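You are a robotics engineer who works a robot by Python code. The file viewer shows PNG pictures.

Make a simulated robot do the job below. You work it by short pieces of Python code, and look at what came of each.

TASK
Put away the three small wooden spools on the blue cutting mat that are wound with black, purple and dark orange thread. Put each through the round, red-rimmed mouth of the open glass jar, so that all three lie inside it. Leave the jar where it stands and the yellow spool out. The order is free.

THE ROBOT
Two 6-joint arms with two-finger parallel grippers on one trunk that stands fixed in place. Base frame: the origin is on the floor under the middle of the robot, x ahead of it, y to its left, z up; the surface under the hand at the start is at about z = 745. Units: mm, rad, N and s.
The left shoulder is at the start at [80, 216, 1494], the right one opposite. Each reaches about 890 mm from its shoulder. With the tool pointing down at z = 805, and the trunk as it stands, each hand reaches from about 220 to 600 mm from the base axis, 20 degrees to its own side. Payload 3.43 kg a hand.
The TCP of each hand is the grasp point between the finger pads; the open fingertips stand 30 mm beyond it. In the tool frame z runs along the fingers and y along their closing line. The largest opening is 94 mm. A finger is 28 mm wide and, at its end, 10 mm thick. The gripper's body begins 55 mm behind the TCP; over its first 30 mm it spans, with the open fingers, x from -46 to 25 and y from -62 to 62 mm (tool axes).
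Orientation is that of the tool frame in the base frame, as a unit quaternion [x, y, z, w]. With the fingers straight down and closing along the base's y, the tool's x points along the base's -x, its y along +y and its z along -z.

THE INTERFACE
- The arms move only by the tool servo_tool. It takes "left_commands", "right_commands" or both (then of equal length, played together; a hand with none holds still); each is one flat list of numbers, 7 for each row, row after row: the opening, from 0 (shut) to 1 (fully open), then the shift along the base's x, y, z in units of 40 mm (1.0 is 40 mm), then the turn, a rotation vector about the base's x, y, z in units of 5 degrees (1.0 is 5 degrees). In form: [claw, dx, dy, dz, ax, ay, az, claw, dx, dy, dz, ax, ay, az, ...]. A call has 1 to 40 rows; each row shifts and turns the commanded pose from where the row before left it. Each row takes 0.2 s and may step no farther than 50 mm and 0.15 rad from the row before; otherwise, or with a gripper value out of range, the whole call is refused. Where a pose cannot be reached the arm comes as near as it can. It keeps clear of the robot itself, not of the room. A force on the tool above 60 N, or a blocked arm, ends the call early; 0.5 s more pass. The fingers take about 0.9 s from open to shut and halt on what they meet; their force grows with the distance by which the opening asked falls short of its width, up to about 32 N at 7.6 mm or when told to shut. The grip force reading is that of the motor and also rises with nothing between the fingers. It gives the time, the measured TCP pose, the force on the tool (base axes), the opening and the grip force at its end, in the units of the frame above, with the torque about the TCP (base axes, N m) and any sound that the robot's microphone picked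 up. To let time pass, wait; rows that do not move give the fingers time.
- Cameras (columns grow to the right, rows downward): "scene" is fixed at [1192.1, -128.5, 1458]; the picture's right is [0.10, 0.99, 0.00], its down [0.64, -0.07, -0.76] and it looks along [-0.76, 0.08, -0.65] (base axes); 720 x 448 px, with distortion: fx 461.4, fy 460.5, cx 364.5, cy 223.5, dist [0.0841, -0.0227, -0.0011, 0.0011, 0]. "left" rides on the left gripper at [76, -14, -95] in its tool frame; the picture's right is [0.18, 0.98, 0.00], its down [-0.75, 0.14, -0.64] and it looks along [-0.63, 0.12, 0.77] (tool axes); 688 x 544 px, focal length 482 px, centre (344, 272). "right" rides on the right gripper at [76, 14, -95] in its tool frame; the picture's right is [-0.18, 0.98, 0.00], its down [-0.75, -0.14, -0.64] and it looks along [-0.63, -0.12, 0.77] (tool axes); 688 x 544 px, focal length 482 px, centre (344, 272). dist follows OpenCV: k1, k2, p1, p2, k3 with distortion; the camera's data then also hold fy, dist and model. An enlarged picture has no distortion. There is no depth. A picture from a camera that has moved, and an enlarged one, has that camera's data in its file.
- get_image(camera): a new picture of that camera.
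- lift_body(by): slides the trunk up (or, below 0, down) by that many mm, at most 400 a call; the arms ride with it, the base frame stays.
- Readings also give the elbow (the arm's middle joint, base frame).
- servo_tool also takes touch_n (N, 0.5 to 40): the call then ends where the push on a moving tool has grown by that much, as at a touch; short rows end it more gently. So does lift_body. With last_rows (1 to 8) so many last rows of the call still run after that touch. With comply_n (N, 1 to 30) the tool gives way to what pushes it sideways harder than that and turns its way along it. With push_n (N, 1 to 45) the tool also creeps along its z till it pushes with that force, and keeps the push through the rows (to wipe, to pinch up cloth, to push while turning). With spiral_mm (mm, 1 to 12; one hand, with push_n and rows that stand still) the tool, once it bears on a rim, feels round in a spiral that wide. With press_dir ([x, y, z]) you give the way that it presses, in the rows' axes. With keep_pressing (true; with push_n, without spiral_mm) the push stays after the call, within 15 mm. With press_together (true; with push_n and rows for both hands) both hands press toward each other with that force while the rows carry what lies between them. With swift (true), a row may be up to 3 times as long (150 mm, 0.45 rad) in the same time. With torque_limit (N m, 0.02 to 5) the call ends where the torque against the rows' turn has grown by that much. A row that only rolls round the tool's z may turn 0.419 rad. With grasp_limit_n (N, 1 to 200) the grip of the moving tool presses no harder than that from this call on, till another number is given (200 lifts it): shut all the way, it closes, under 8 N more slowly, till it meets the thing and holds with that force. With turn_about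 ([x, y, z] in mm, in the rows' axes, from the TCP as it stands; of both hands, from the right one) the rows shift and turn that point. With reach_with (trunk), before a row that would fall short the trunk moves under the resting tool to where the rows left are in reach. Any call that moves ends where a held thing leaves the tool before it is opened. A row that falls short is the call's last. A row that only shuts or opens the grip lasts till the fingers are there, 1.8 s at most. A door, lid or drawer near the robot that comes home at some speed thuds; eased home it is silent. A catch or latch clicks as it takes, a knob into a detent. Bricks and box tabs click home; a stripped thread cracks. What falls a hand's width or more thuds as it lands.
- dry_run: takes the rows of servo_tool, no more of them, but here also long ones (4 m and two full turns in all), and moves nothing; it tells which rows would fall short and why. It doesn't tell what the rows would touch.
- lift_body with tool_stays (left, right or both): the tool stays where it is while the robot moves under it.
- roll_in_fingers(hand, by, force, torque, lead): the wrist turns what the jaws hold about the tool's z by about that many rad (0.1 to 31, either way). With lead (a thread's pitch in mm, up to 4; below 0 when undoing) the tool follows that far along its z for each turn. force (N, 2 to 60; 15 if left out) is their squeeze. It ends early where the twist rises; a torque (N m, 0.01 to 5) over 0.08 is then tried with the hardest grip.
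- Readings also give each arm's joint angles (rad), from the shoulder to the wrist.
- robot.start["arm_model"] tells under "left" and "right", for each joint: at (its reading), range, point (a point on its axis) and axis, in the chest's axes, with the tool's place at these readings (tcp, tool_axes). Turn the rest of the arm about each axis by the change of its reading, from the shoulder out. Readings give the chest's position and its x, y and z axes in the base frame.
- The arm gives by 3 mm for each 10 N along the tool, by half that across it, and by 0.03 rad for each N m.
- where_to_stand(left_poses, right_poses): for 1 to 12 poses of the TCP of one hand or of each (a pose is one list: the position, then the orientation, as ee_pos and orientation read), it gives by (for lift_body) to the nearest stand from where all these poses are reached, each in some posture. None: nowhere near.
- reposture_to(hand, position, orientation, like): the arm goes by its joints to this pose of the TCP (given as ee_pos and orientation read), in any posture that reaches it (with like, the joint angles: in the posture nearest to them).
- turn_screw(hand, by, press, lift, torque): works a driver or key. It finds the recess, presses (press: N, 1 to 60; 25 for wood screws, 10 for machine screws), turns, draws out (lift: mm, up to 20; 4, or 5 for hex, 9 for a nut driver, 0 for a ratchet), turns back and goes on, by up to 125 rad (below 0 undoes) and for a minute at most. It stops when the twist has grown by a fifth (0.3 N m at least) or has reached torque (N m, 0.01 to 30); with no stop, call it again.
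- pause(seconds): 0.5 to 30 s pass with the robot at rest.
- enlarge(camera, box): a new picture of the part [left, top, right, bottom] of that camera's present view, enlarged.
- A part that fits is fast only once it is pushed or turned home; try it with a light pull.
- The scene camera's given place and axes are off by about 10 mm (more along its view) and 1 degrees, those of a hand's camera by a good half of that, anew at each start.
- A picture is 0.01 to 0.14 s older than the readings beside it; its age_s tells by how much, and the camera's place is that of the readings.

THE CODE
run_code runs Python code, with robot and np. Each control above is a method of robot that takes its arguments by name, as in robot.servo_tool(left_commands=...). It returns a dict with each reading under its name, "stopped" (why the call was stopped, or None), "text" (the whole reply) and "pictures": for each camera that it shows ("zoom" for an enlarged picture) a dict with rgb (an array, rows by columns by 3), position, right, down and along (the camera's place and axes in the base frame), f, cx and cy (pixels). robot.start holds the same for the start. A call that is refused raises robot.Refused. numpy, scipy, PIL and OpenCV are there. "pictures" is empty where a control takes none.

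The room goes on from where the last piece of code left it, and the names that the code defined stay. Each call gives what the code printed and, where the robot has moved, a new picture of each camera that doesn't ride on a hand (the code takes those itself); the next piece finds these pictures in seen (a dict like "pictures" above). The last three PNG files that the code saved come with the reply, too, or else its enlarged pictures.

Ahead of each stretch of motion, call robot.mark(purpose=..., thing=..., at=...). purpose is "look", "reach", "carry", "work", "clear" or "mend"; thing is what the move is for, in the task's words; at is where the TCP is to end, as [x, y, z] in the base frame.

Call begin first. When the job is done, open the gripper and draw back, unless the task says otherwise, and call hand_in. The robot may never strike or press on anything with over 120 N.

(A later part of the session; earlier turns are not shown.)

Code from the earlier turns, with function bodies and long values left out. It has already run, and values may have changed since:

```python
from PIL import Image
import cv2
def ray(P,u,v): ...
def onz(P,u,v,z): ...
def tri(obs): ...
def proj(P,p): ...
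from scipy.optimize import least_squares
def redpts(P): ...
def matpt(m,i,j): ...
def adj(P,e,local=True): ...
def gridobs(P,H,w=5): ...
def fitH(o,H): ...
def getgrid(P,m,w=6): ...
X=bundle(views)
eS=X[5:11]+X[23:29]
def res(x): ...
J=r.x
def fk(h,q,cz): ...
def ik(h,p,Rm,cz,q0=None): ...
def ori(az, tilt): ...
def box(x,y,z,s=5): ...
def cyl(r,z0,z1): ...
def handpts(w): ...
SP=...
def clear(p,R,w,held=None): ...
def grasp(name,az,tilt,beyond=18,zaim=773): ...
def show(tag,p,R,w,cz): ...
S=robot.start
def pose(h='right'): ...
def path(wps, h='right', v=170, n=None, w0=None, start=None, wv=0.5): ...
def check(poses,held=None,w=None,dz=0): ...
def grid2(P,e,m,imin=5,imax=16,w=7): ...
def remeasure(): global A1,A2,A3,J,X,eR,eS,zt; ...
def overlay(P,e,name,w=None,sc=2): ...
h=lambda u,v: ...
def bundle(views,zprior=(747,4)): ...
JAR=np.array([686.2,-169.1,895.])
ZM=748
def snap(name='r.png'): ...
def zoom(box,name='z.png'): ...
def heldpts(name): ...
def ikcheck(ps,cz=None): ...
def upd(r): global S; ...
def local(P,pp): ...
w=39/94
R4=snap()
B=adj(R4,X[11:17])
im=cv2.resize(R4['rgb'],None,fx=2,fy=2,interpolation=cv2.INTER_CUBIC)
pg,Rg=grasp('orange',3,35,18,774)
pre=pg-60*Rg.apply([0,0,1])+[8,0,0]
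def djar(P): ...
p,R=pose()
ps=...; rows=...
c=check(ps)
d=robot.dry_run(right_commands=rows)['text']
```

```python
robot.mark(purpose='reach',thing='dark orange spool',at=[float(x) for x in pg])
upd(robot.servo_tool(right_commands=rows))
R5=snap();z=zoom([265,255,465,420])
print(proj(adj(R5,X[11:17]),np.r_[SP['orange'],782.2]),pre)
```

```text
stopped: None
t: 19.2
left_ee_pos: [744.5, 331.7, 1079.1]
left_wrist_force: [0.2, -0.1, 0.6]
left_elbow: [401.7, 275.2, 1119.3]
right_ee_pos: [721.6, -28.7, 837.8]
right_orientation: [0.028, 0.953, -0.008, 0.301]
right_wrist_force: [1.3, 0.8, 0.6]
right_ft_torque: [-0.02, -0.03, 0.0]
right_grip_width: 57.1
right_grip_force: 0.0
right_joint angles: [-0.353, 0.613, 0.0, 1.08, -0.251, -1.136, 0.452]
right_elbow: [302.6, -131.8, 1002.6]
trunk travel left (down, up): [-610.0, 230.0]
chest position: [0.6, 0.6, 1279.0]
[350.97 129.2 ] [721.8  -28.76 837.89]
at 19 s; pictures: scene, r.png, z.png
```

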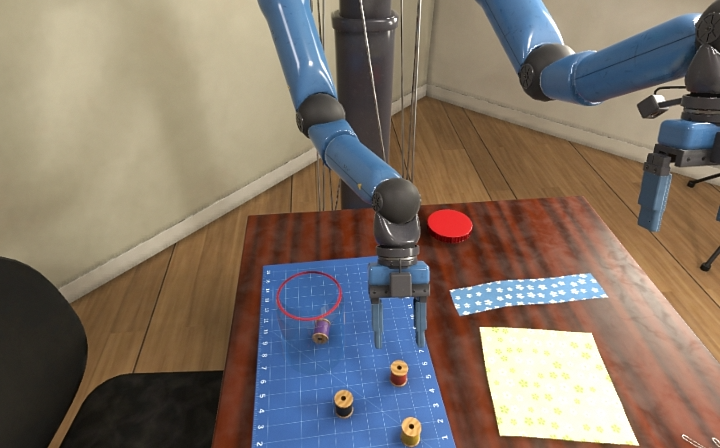

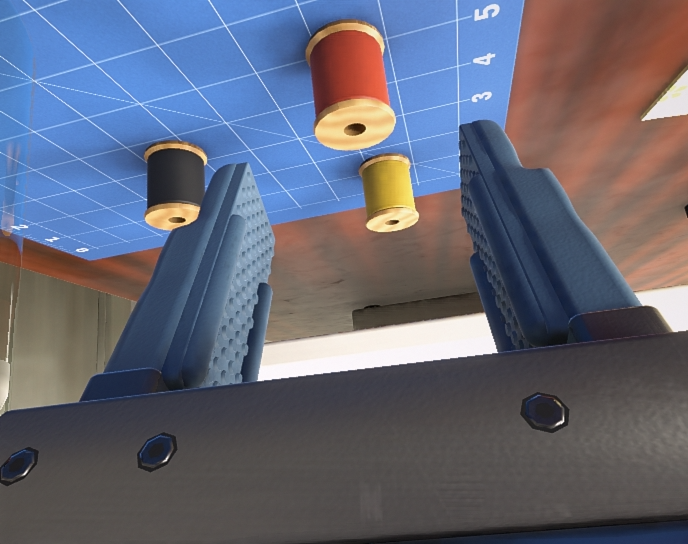

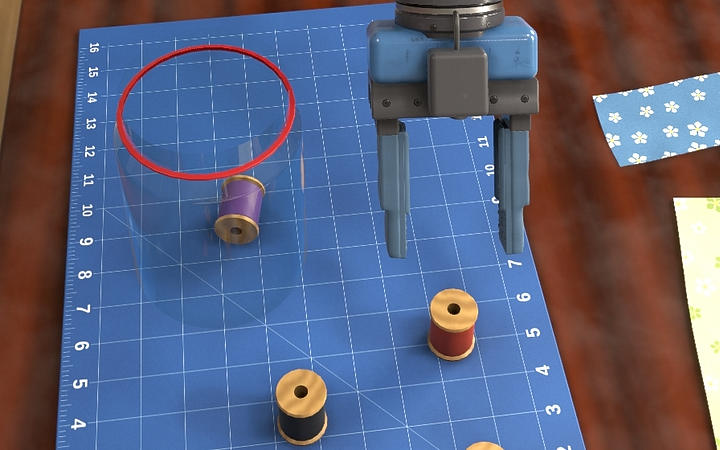

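```python
SP['orange']=SP['orange']+[0,.6]
pg,Rg=grasp('orange',3,35,18,774)
rows,ps=path([(pg,Rg,57)],v=100);check(ps)
upd(robot.servo_tool(right_commands=rows+[0,0,0,0,0,0,0],grasp_limit_n=15))
R6=snap('g.png')
H=heldpts('orange');p,R=pose()
tgt=np.r_[JAR[:2],863]
rows,ps=path([(p+[-14,3,70],ori(3,32),0),(np.array([718,-38,935.]),ori(5,22),0),(np.array([703,-90,982.]),ori(8,14),0),(np.array([690,-148,984.]),ori(10,8),0),(np.array([685,-168,950.]),ori(10,2),0),(np.r_[JAR[:2],910],ori(10,0),0),(tgt,ori(10,0),0)],w0=0,v=140)
c=check(ps,H,28);print(c[:,0]);ikcheck(ps)
d=robot.dry_run(right_commands=rows)['text'];print(d)
if 'every row' in d and c[:-1,0].min()>8 and 24<S['right_grip_width']<31 and S['right_grip_force']>10:
    robot.mark(purpose='carry',thing='dark orange spool',at=[float(x) for x in tgt])
    upd(robot.servo_tool(right_commands=rows))
    R7=snap();z=zoom([255,235,375,385])
```

```text
rows 6 min clearance jar/mat/yellow [35.19  8.14 67.18] [2 6 6]
stopped: None
t: 22.8
left_ee_pos: [744.4, 331.7, 1079.2]
left_wrist_force: [-0.7, 0.2, -0.1]
left_elbow: [401.7, 275.2, 1119.3]
right_ee_pos: [748.1, -31.1, 788.9]
right_orientation: [0.023, 0.953, -0.007, 0.303]
right_wrist_force: [0.9, -0.1, -0.8]
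right_ft_torque: [0.05, 0.01, -0.03]
right_grip_width: 27.7
right_grip_force: 15.3
right_joint angles: [-0.333, 0.744, 0.0, 0.689, -0.283, -0.873, 0.503]
right_elbow: [336.5, -127.7, 1037.1]
trunk travel left (down, up): [-610.0, 230.0]
chest position: [0.5, 0.6, 1279.0]
rows 18 min clearance jar/mat/yellow [ 6.    0.   64.44] [18  0  0]
[33.77 34.34 35.56 36.34 40.9  43.81 58.26 56.1  43.88 37.49 26.59 25.93
 30.52 21.37 18.98 14.8  14.8   9.91  6.  ]
elbow min 0.68 wrist min -1.97 err 0.0
every row is in reach
stopped: None
t: 26.8
left_ee_pos: [744.5, 331.7, 1079.1]
left_wrist_force: [0.0, -0.6, -0.5]
left_elbow: [401.7, 275.2, 1119.3]
right_ee_pos: [687.7, -169.7, 863.4]
right_orientation: [0.088, 0.996, 0.0, -0.001]
right_wrist_force: [0.5, -0.7, -0.2]
right_ft_torque: [0.04, 0.0, 0.0]
right_grip_width: 27.7
right_grip_force: 15.8
right_joint angles: [-0.075, 0.817, 0.0, 0.904, 0.0, -1.723, 0.251]
right_elbow: [370.1, -193.7, 1056.7]
trunk travel left (down, up): [-610.0, 230.0]
chest position: [0.6, 0.5, 1279.0]
at 27 s; pictures: scene, g.png, r.png, z.png
```

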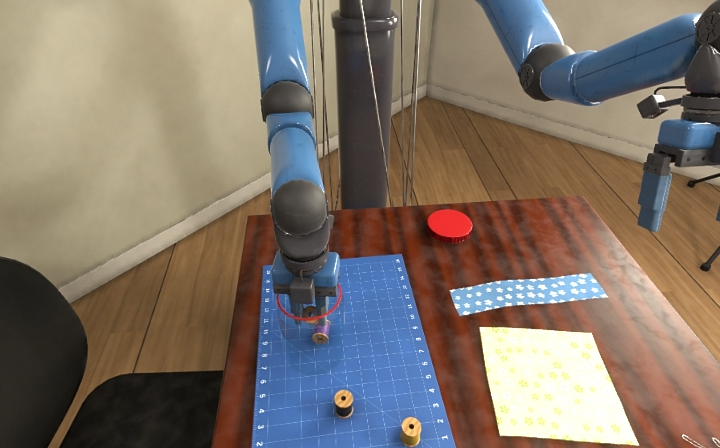

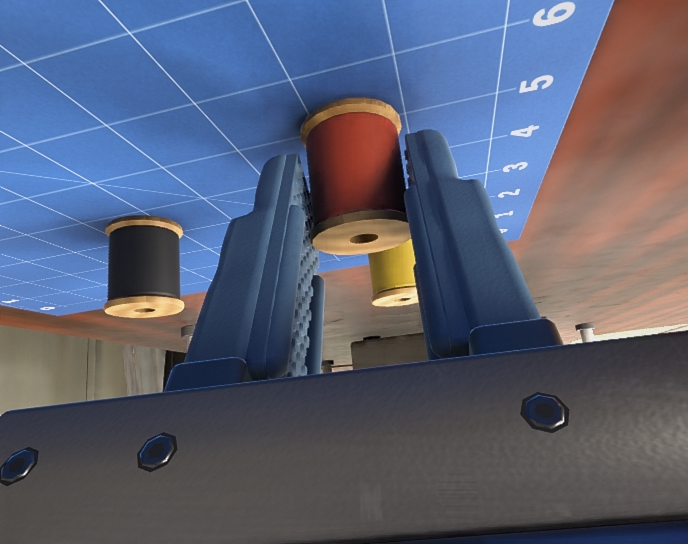

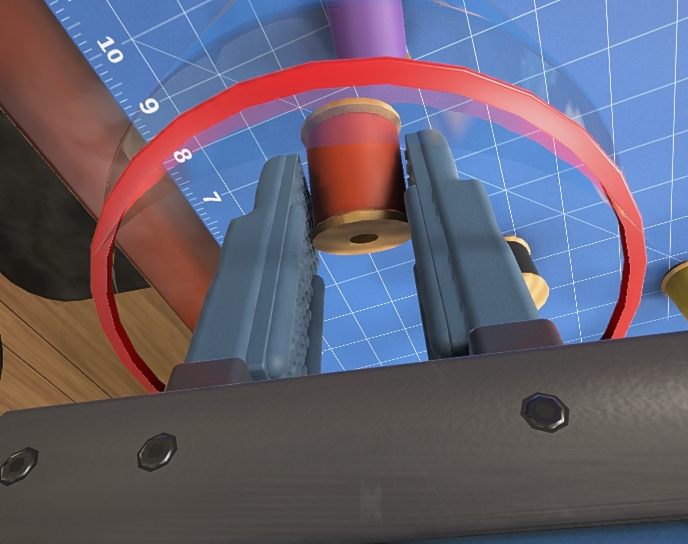

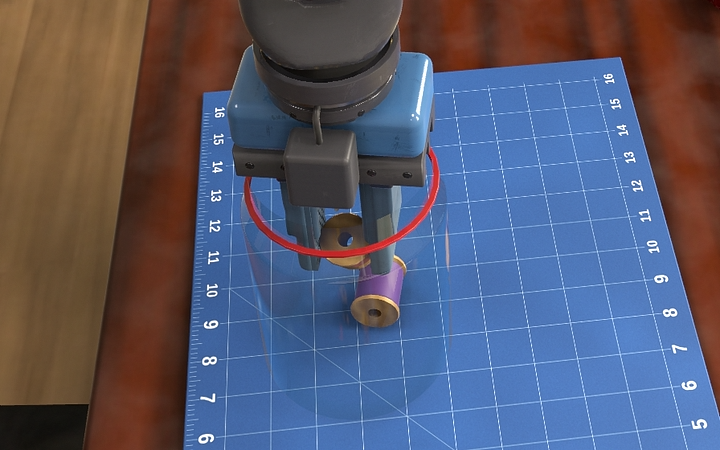

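```python
AZ=53
pg,Rg=grasp('black',AZ,45,18,774.5)
back=np.array([-np.cos(np.radians(AZ)),np.sin(np.radians(AZ)),0]);side=np.array([back[1],-back[0],0])
pre=pg+55*back+8*side+[0,0,14]
DZ=238
show('black',pg,Rg,52,1279-DZ);show('pre',pre,Rg,52,1279-DZ)
check([(pre+[0,0,z],Rg,52) for z in range(0,DZ,10)])
p,R=pose()
rows,ps=path([(p+[-1,0,50],R,39),(p+[0,2,92],ori(12,3),39),(np.array([718,-135,1003.]),ori(27,20),44),(pre+[0,0,DZ],Rg,52)],v=150,w0=39)
c=check(ps);print(c[:,0]);ikcheck(ps)
d=robot.dry_run(right_commands=rows)['text'];print(d)
if 'every row' in d and c[2:,0].min()>7:
    robot.mark(purpose='clear',thing='dark orange spool',at=[float(x) for x in p])
    upd(robot.servo_tool(right_commands=[39/94,0,0,0,0,0,0]))
    z=zoom([265,255,385,385],'g.png')
    if S['right_grip_width']>36:
        robot.mark(purpose='reach',thing='black spool',at=[float(x) for x in pg])
        upd(robot.servo_tool(right_commands=rows));print(pre+[0,0,DZ])
        R8=snap();Image.fromarray(robot.get_image(camera='left')['pictures']['left']['rgb']).save('l.png')
```

```text
black 1041 [ 795.08 -114.62  787.23] q [-0.33  1.14  0.    0.57 -0.74 -1.45  1.25] err 0.0 clear [12.75  8.12 46.2 ] forearm 105 elbow [ 405.83 -103.33  924.24]
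pre 1041 [768.37 -65.88 801.23] q [-0.42  1.1   0.    0.7  -0.76 -1.57  1.25] err 0.0 clear [33.76 22.12 41.56] forearm 154 elbow [390.65 -78.62 910.19]
rows 23 min clearance jar/mat/yellow [33.76 22.12 41.56] [0 0 0]
rows 17 min clearance jar/mat/yellow [  6.31  85.37 181.12] [0 0 0]
[  6.31   8.87   9.     9.72  13.3   27.81  38.06  46.85  55.    64.35
  69.54  76.29  82.78  89.63  96.88 102.13 105.27 106.32]
elbow min 0.70 wrist min -1.94 err 0.0
every row is in reach
stopped: None
t: 27.7
left_ee_pos: [744.5, 331.6, 1079.1]
left_wrist_force: [0.7, -0.3, 0.8]
left_mean force: [0.04, -0.05, 0.1]
left_elbow: [401.7, 275.2, 1119.3]
right_ee_pos: [687.7, -169.5, 863.2]
right_orientation: [0.088, 0.996, 0.0, -0.001]
right_wrist_force: [0.2, -0.3, 1.1]
right_mean force: [0.07, -0.12, 0.02]
right_ft_torque: [0.02, 0.02, 0.02]
right_grip_width: 38.8
right_grip_force: 0.0
right_joint angles: [-0.077, 0.819, 0.0, 0.901, 0.0, -1.721, 0.251]
right_elbow: [370.1, -193.7, 1056.7]
trunk travel left (down, up): [-610.0, 230.0]
chest position: [0.5, 0.6, 1279.0]
stopped: None
t: 31.4
left_ee_pos: [744.5, 331.7, 1079.1]
left_wrist_force: [0.3, -0.3, 0.3]
left_elbow: [401.7, 275.2, 1119.3]
right_ee_pos: [768.0, -63.4, 1038.6]
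right_orientation: [0.41, 0.827, -0.172, 0.344]
right_wrist_force: [0.1, -0.5, 0.5]
right_ft_torque: [0.01, -0.01, 0.03]
right_grip_width: 51.0
right_grip_force: 0.1
right_joint angles: [-0.419, 1.098, 0.0, 0.707, -0.763, -1.58, 1.246]
right_elbow: [385.3, -80.4, 1148.7]
trunk travel left (down, up): [-610.0, 230.0]
chest position: [0.5, 0.6, 1279.0]
[ 768.37  -65.88 1039.23]
at 31 s; pictures: scene, g.png, r.png, l.png
```

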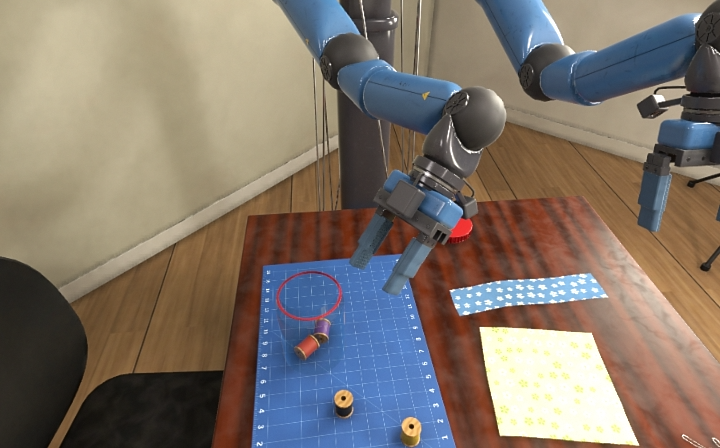

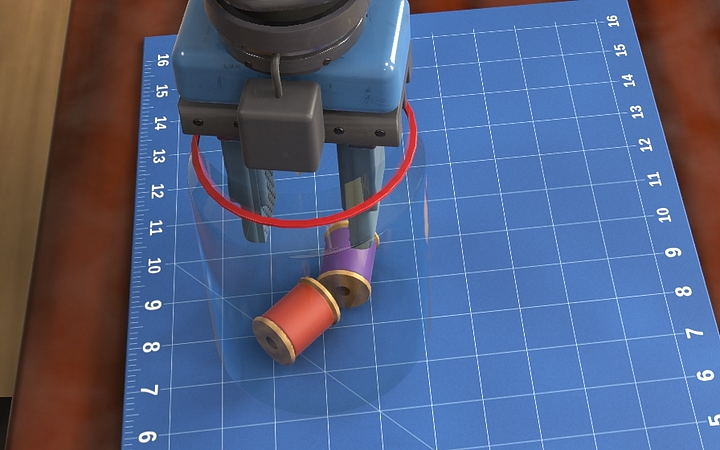

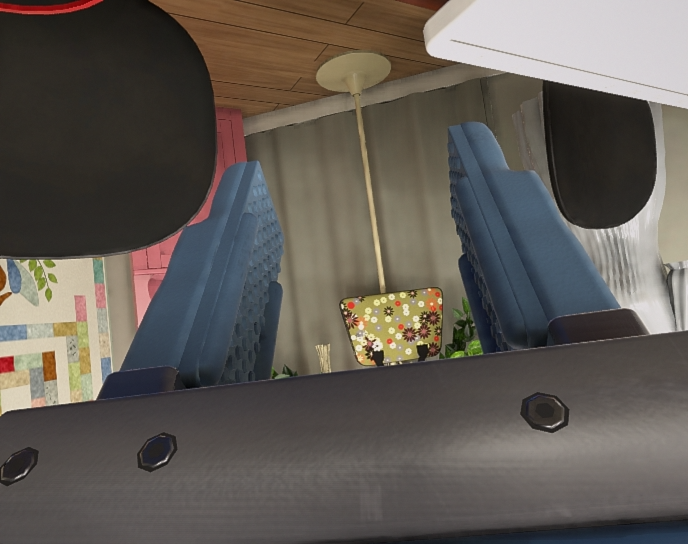

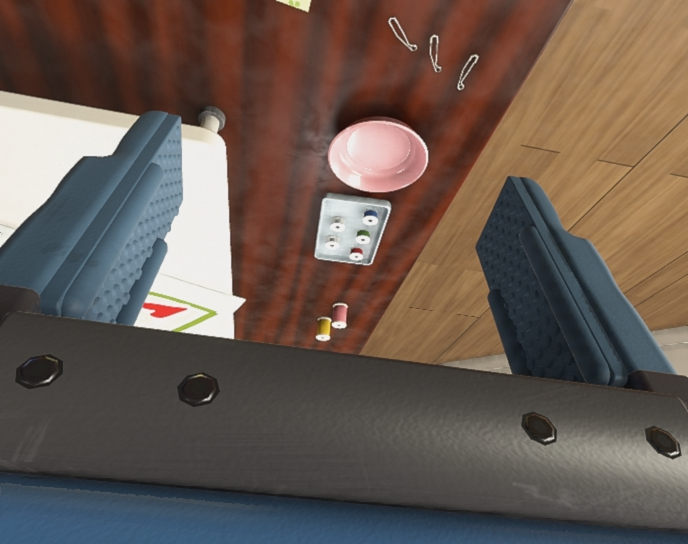

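```python
upd(robot.lift_body(by=-DZ))
R9=snap();z=zoom([265,255,465,448])
print(proj(adj(R9,X[11:17]),np.r_[SP['black'],782.2]),proj(adj(R9,X[11:17]),np.r_[SP['black'],765]),pre)
```

```text
stopped: None
t: 34.7
left_ee_pos: [744.4, 330.7, 843.9]
left_wrist_force: [0.0, 0.5, -1.5]
left_elbow: [399.4, 278.1, 879.3]
right_ee_pos: [767.6, -66.0, 801.5]
right_orientation: [0.411, 0.827, -0.172, 0.343]
right_wrist_force: [-0.4, 0.2, 0.6]
right_ft_torque: [-0.02, 0.02, 0.02]
right_grip_width: 51.0
right_grip_force: 0.1
right_joint angles: [-0.419, 1.096, 0.0, 0.709, -0.761, -1.58, 1.243]
right_elbow: [388.2, -77.8, 910.0]
trunk travel left (down, up): [-372.0, 468.0]
chest position: [-0.9, 0.5, 1042.3]
[348.68 223.06] [343.17 180.29] [768.37 -65.88 801.23]
at 35 s; pictures: scene, r.png, z.png
```

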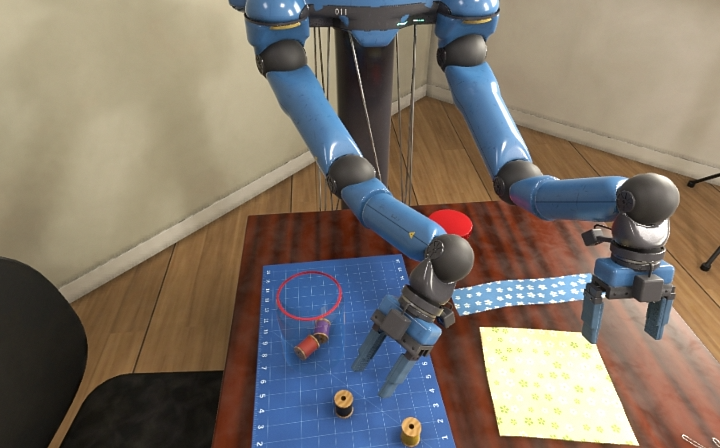

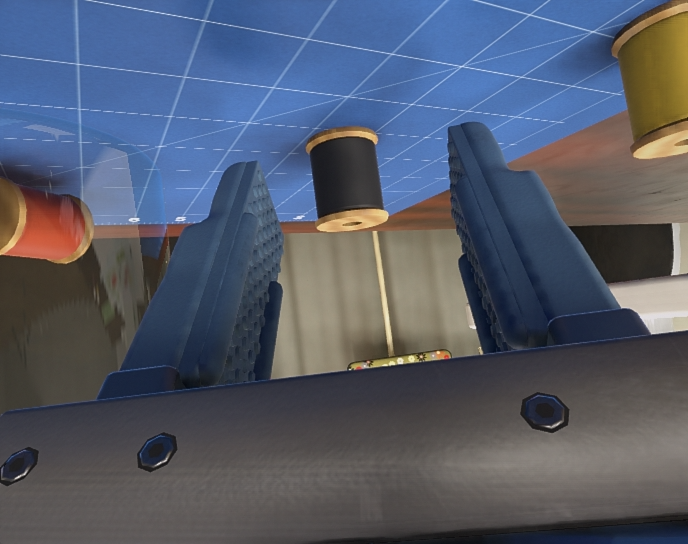

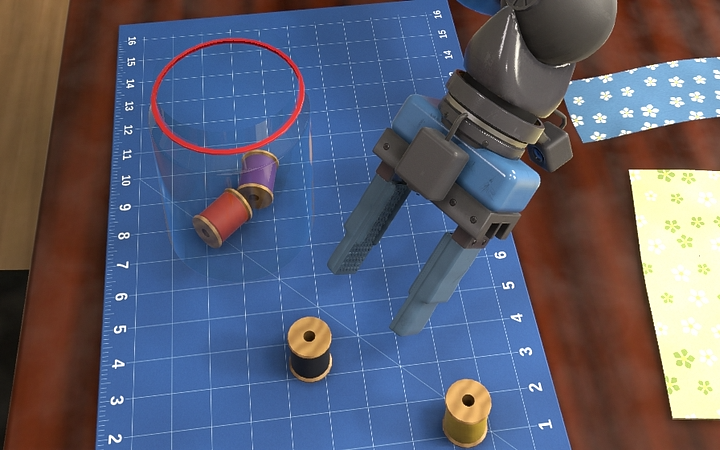

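```python
SP['black']=SP['black']+1.0*side[:2]
pg,Rg=grasp('black',AZ,45,18,774.5)
rows,ps=path([(pg+25*back+2*side+[0,0,5],Rg,51),(pg,Rg,51)],v=60);check(ps);ikcheck(ps)
d=robot.dry_run(right_commands=rows)['text'];print(d)
if 'every row' in d:
    r=upd(robot.servo_tool(right_commands=rows,touch_n=4));print(pg)
    if r['stopped'] is None and np.linalg.norm(pose()[0]-pg)<4:
        upd(robot.servo_tool(right_commands=[0,0,0,0,0,0,0],grasp_limit_n=15))
    R10=snap();z=zoom([265,255,465,448])
```

```text
rows 8 min clearance jar/mat/yellow [13.75  8.12 42.14] [8 8 4]
elbow min 0.55 wrist min -1.58 err 0.0
every row is in reach
stopped: None
t: 37.7
left_ee_pos: [744.2, 331.3, 842.8]
left_wrist_force: [-0.6, -0.7, -0.5]
left_elbow: [405.8, 280.8, 878.5]
right_ee_pos: [795.0, -112.2, 787.1]
right_orientation: [0.413, 0.828, -0.169, 0.34]
right_wrist_force: [-0.8, 0.4, 0.6]
right_ft_torque: [0.02, -0.02, 0.0]
right_grip_width: 51.0
right_grip_force: 0.1
right_joint angles: [-0.333, 1.143, 0.0, 0.567, -0.738, -1.454, 1.25]
right_elbow: [405.8, -101.3, 925.9]
trunk travel left (down, up): [-372.0, 468.0]
chest position: [-0.6, 0.6, 1042.2]
[ 795.88 -114.02  787.23]
stopped: None
t: 39.7
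left_ee_pos: [744.2, 331.3, 842.7]
left_wrist_force: [-0.4, 0.3, 0.5]
left_mean force: [0.07, -0.14, 0.1]
left_elbow: [405.8, 280.8, 878.5]
right_ee_pos: [795.8, -113.1, 786.9]
right_orientation: [0.413, 0.827, -0.169, 0.343]
right_wrist_force: [0.1, 0.4, 0.2]
right_mean force: [-0.07, 0.05, -0.03]
right_ft_torque: [-0.04, 0.0, 0.03]
right_grip_width: 27.8
right_grip_force: 15.5
right_joint angles: [-0.333, 1.141, 0.0, 0.571, -0.74, -1.452, 1.251]
right_elbow: [407.3, -106.3, 925.5]
trunk travel left (down, up): [-372.0, 468.0]
chest position: [-0.6, 0.6, 1042.2]
at 40 s; pictures: scene, r.png, z.png
```

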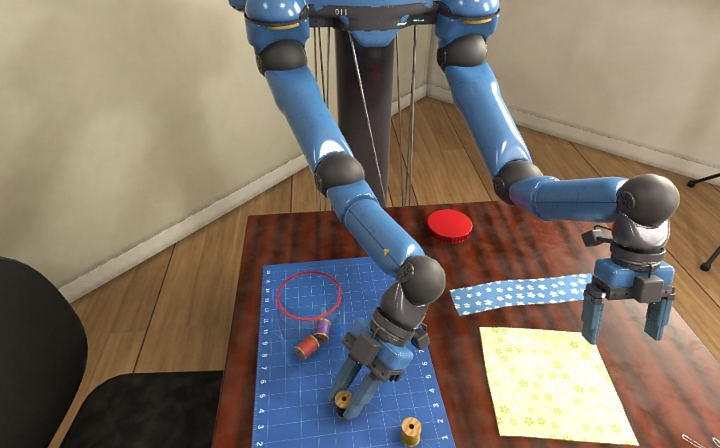

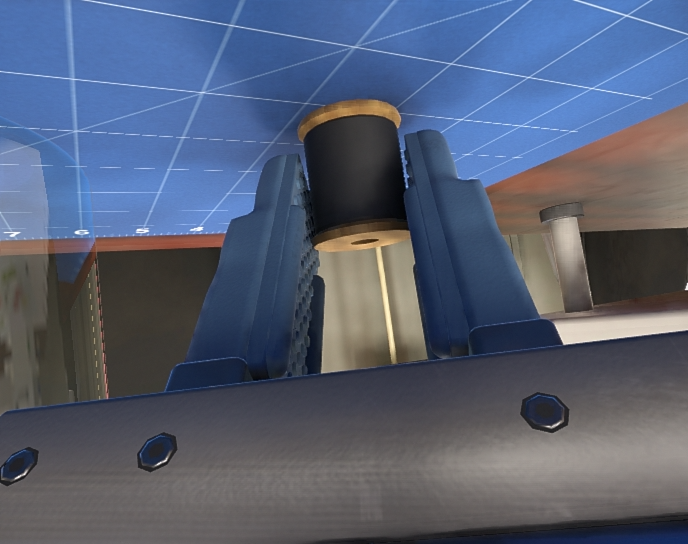

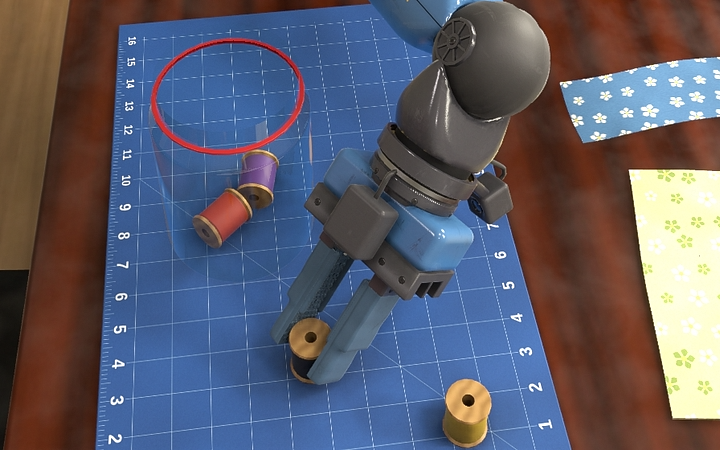

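```python
H=heldpts('black');p,R=pose();UP=215
tgt=np.r_[JAR[:2],863]
wps=[(np.array([735,-145,997.]),ori(31,23),0),(np.array([694,-165,978.]),ori(17,9),0),(np.array([686,-169,945.]),ori(12,3),0),(np.r_[JAR[:2],908],ori(10,0),0),(tgt,ori(10,0),0)]
rows,ps=path(wps,w0=0,v=130,start=(p+[0,0,UP],R));c=check(ps,H,28);print(c[:,0]);ikcheck(ps,1042+UP)
if c[:-1,0].min()>8:
    robot.mark(purpose='carry',thing='black spool',at=[float(x) for x in tgt])
    r=upd(robot.lift_body(by=UP))
    rows,ps=path(wps,w0=0,v=130);c=check(ps,H,28)
    d=robot.dry_run(right_commands=rows)['text'];print(d)
    if r['stopped'] is None and 'every row' in d and 24<S['right_grip_width']<31:
        upd(robot.servo_tool(right_commands=rows))
    R11=snap();z=zoom([255,235,375,385])
```

```text
rows 17 min clearance jar/mat/yellow [  6.    67.82 185.68] [17 17 17]
[78.93 77.4  72.52 63.91 56.2  49.77 44.34 39.64 35.88 35.01 37.18 32.66
 19.09 17.29 14.8  14.8   9.57  6.  ]
elbow min 0.56 wrist min -1.99 err 0.0
stopped: None
t: 42.9
left_ee_pos: [745.4, 330.6, 1055.6]
left_wrist_force: [1.7, 0.2, -0.1]
left_elbow: [402.1, 280.5, 1095.3]
right_ee_pos: [795.3, -111.7, 999.5]
right_orientation: [0.413, 0.828, -0.168, 0.341]
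right_wrist_force: [-0.2, 0.5, -0.9]
right_ft_torque: [-0.02, 0.0, -0.02]
right_grip_width: 27.7
right_grip_force: 15.5
right_joint angles: [-0.333, 1.141, 0.0, 0.571, -0.74, -1.454, 1.25]
right_elbow: [406.5, -104.0, 1138.8]
trunk travel left (down, up): [-587.0, 253.0]
chest position: [0.4, 0.6, 1255.1]
rows 17 min clearance jar/mat/yellow [  6.    67.82 185.68] [17 17 17]
every row is in reach
stopped: None
t: 46.7
left_ee_pos: [744.9, 330.2, 1057.4]
left_wrist_force: [0.8, 0.1, 0.0]
left_elbow: [402.1, 280.5, 1095.3]
right_ee_pos: [685.7, -168.7, 865.2]
right_orientation: [0.087, 0.996, -0.001, 0.001]
right_wrist_force: [-0.3, 0.5, -0.3]
right_ft_torque: [0.0, 0.01, 0.0]
right_grip_width: 27.7
right_grip_force: 15.3
right_joint angles: [-0.075, 0.815, 0.0, 0.984, 0.0, -1.798, 0.25]
right_elbow: [369.6, -195.3, 1033.2]
trunk travel left (down, up): [-587.0, 253.0]
chest position: [-0.1, 0.5, 1255.2]
at 47 s; pictures: scene, r.png, z.png
```

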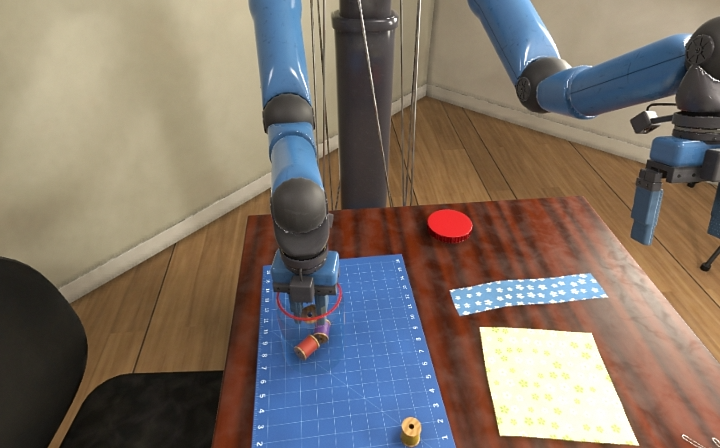

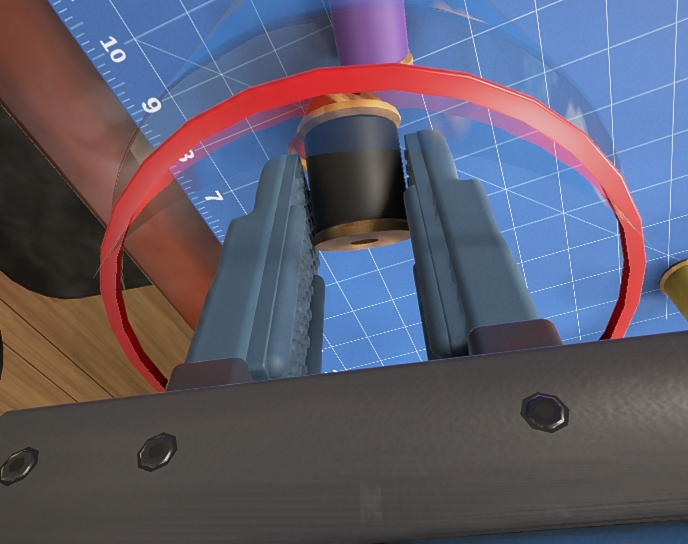

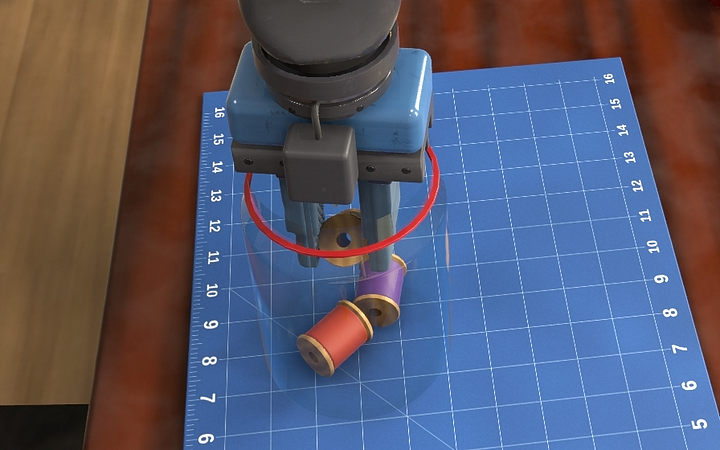

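```python
p,R=pose();end=np.array([690,-205,1050.])
rows,ps=path([(p+[0,0,45],R,39),(p+[1,0,90],ori(10,4),39),(p+[3,-4,122],ori(8,11),48),(end,ori(0,26),94)],v=130,w0=39)
c=check(ps);print(c[:,0]);ikcheck(ps)
d=robot.dry_run(right_commands=rows)['text'];print(d)
if 'every row' in d and c[1:,0].min()>7:
    robot.mark(purpose='clear',thing='black spool',at=[float(x) for x in end])
    upd(robot.servo_tool(right_commands=[39/94,0,0,0,0,0,0]+rows))
    z=zoom([265,255,385,385]);A=adj(z,eS);u,v=redpts(z)
    pts=np.array([onz(A,uu,vv,J[2]) for uu,vv in zip(u,v)])
    print('rim now',least_squares(lambda x:np.hypot(*(pts[:,:2]-x).T)-J[3],J[:2]).x,J)
    z=zoom([250,250,470,448],'z1.png')
```

```text
rows 11 min clearance jar/mat/yellow [  8.27  87.12 182.57] [0 0 0]
[  8.27   9.17   9.21   9.27  13.76  23.71  41.39  61.37  81.92  97.26
 106.36 108.91]
elbow min 0.98 wrist min -2.00 err 0.0
every row is in reach
stopped: None
t: 50.0
left_ee_pos: [745.0, 330.1, 1057.4]
left_wrist_force: [-0.2, 0.1, -1.1]
left_elbow: [402.1, 280.5, 1095.3]
right_ee_pos: [691.2, -206.9, 1049.6]
right_orientation: [0.001, 0.974, -0.002, 0.227]
right_wrist_force: [0.0, -1.0, -0.1]
right_ft_torque: [-0.07, 0.0, 0.01]
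right_grip_width: 94.0
right_grip_force: 0.1
right_joint angles: [-0.017, 0.777, 0.0, 1.632, -0.012, -1.951, 0.012]
right_elbow: [361.3, -212.1, 1022.3]
trunk travel left (down, up): [-587.0, 253.0]
chest position: [-0.1, 0.5, 1255.1]
rim now [ 686.31 -169.27] [ 686.27 -169.13  893.08   49.23]
at 50 s; pictures: scene, z.png, z1.png
```

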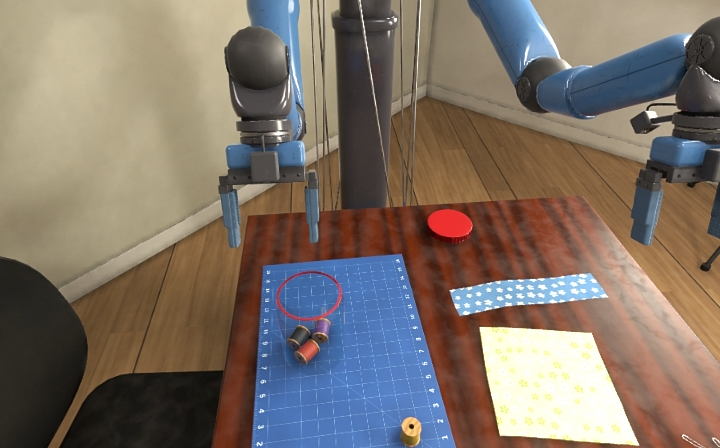

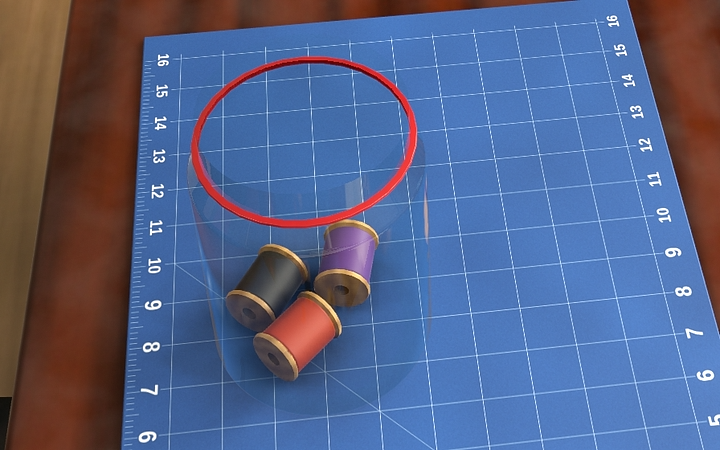

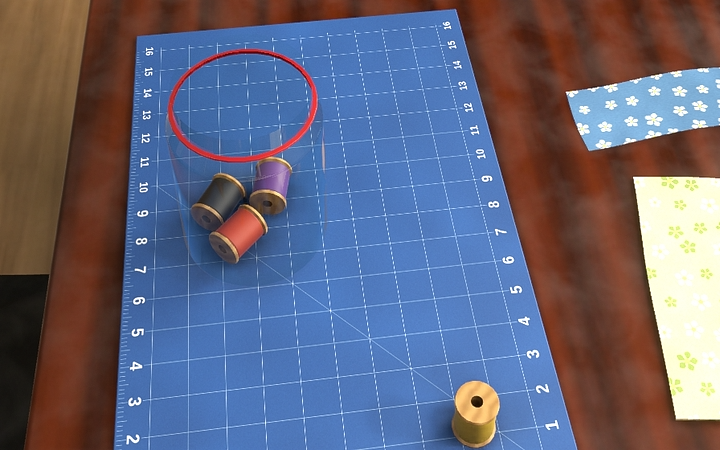

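Request:
hand_in()

```text
Handed in.
```

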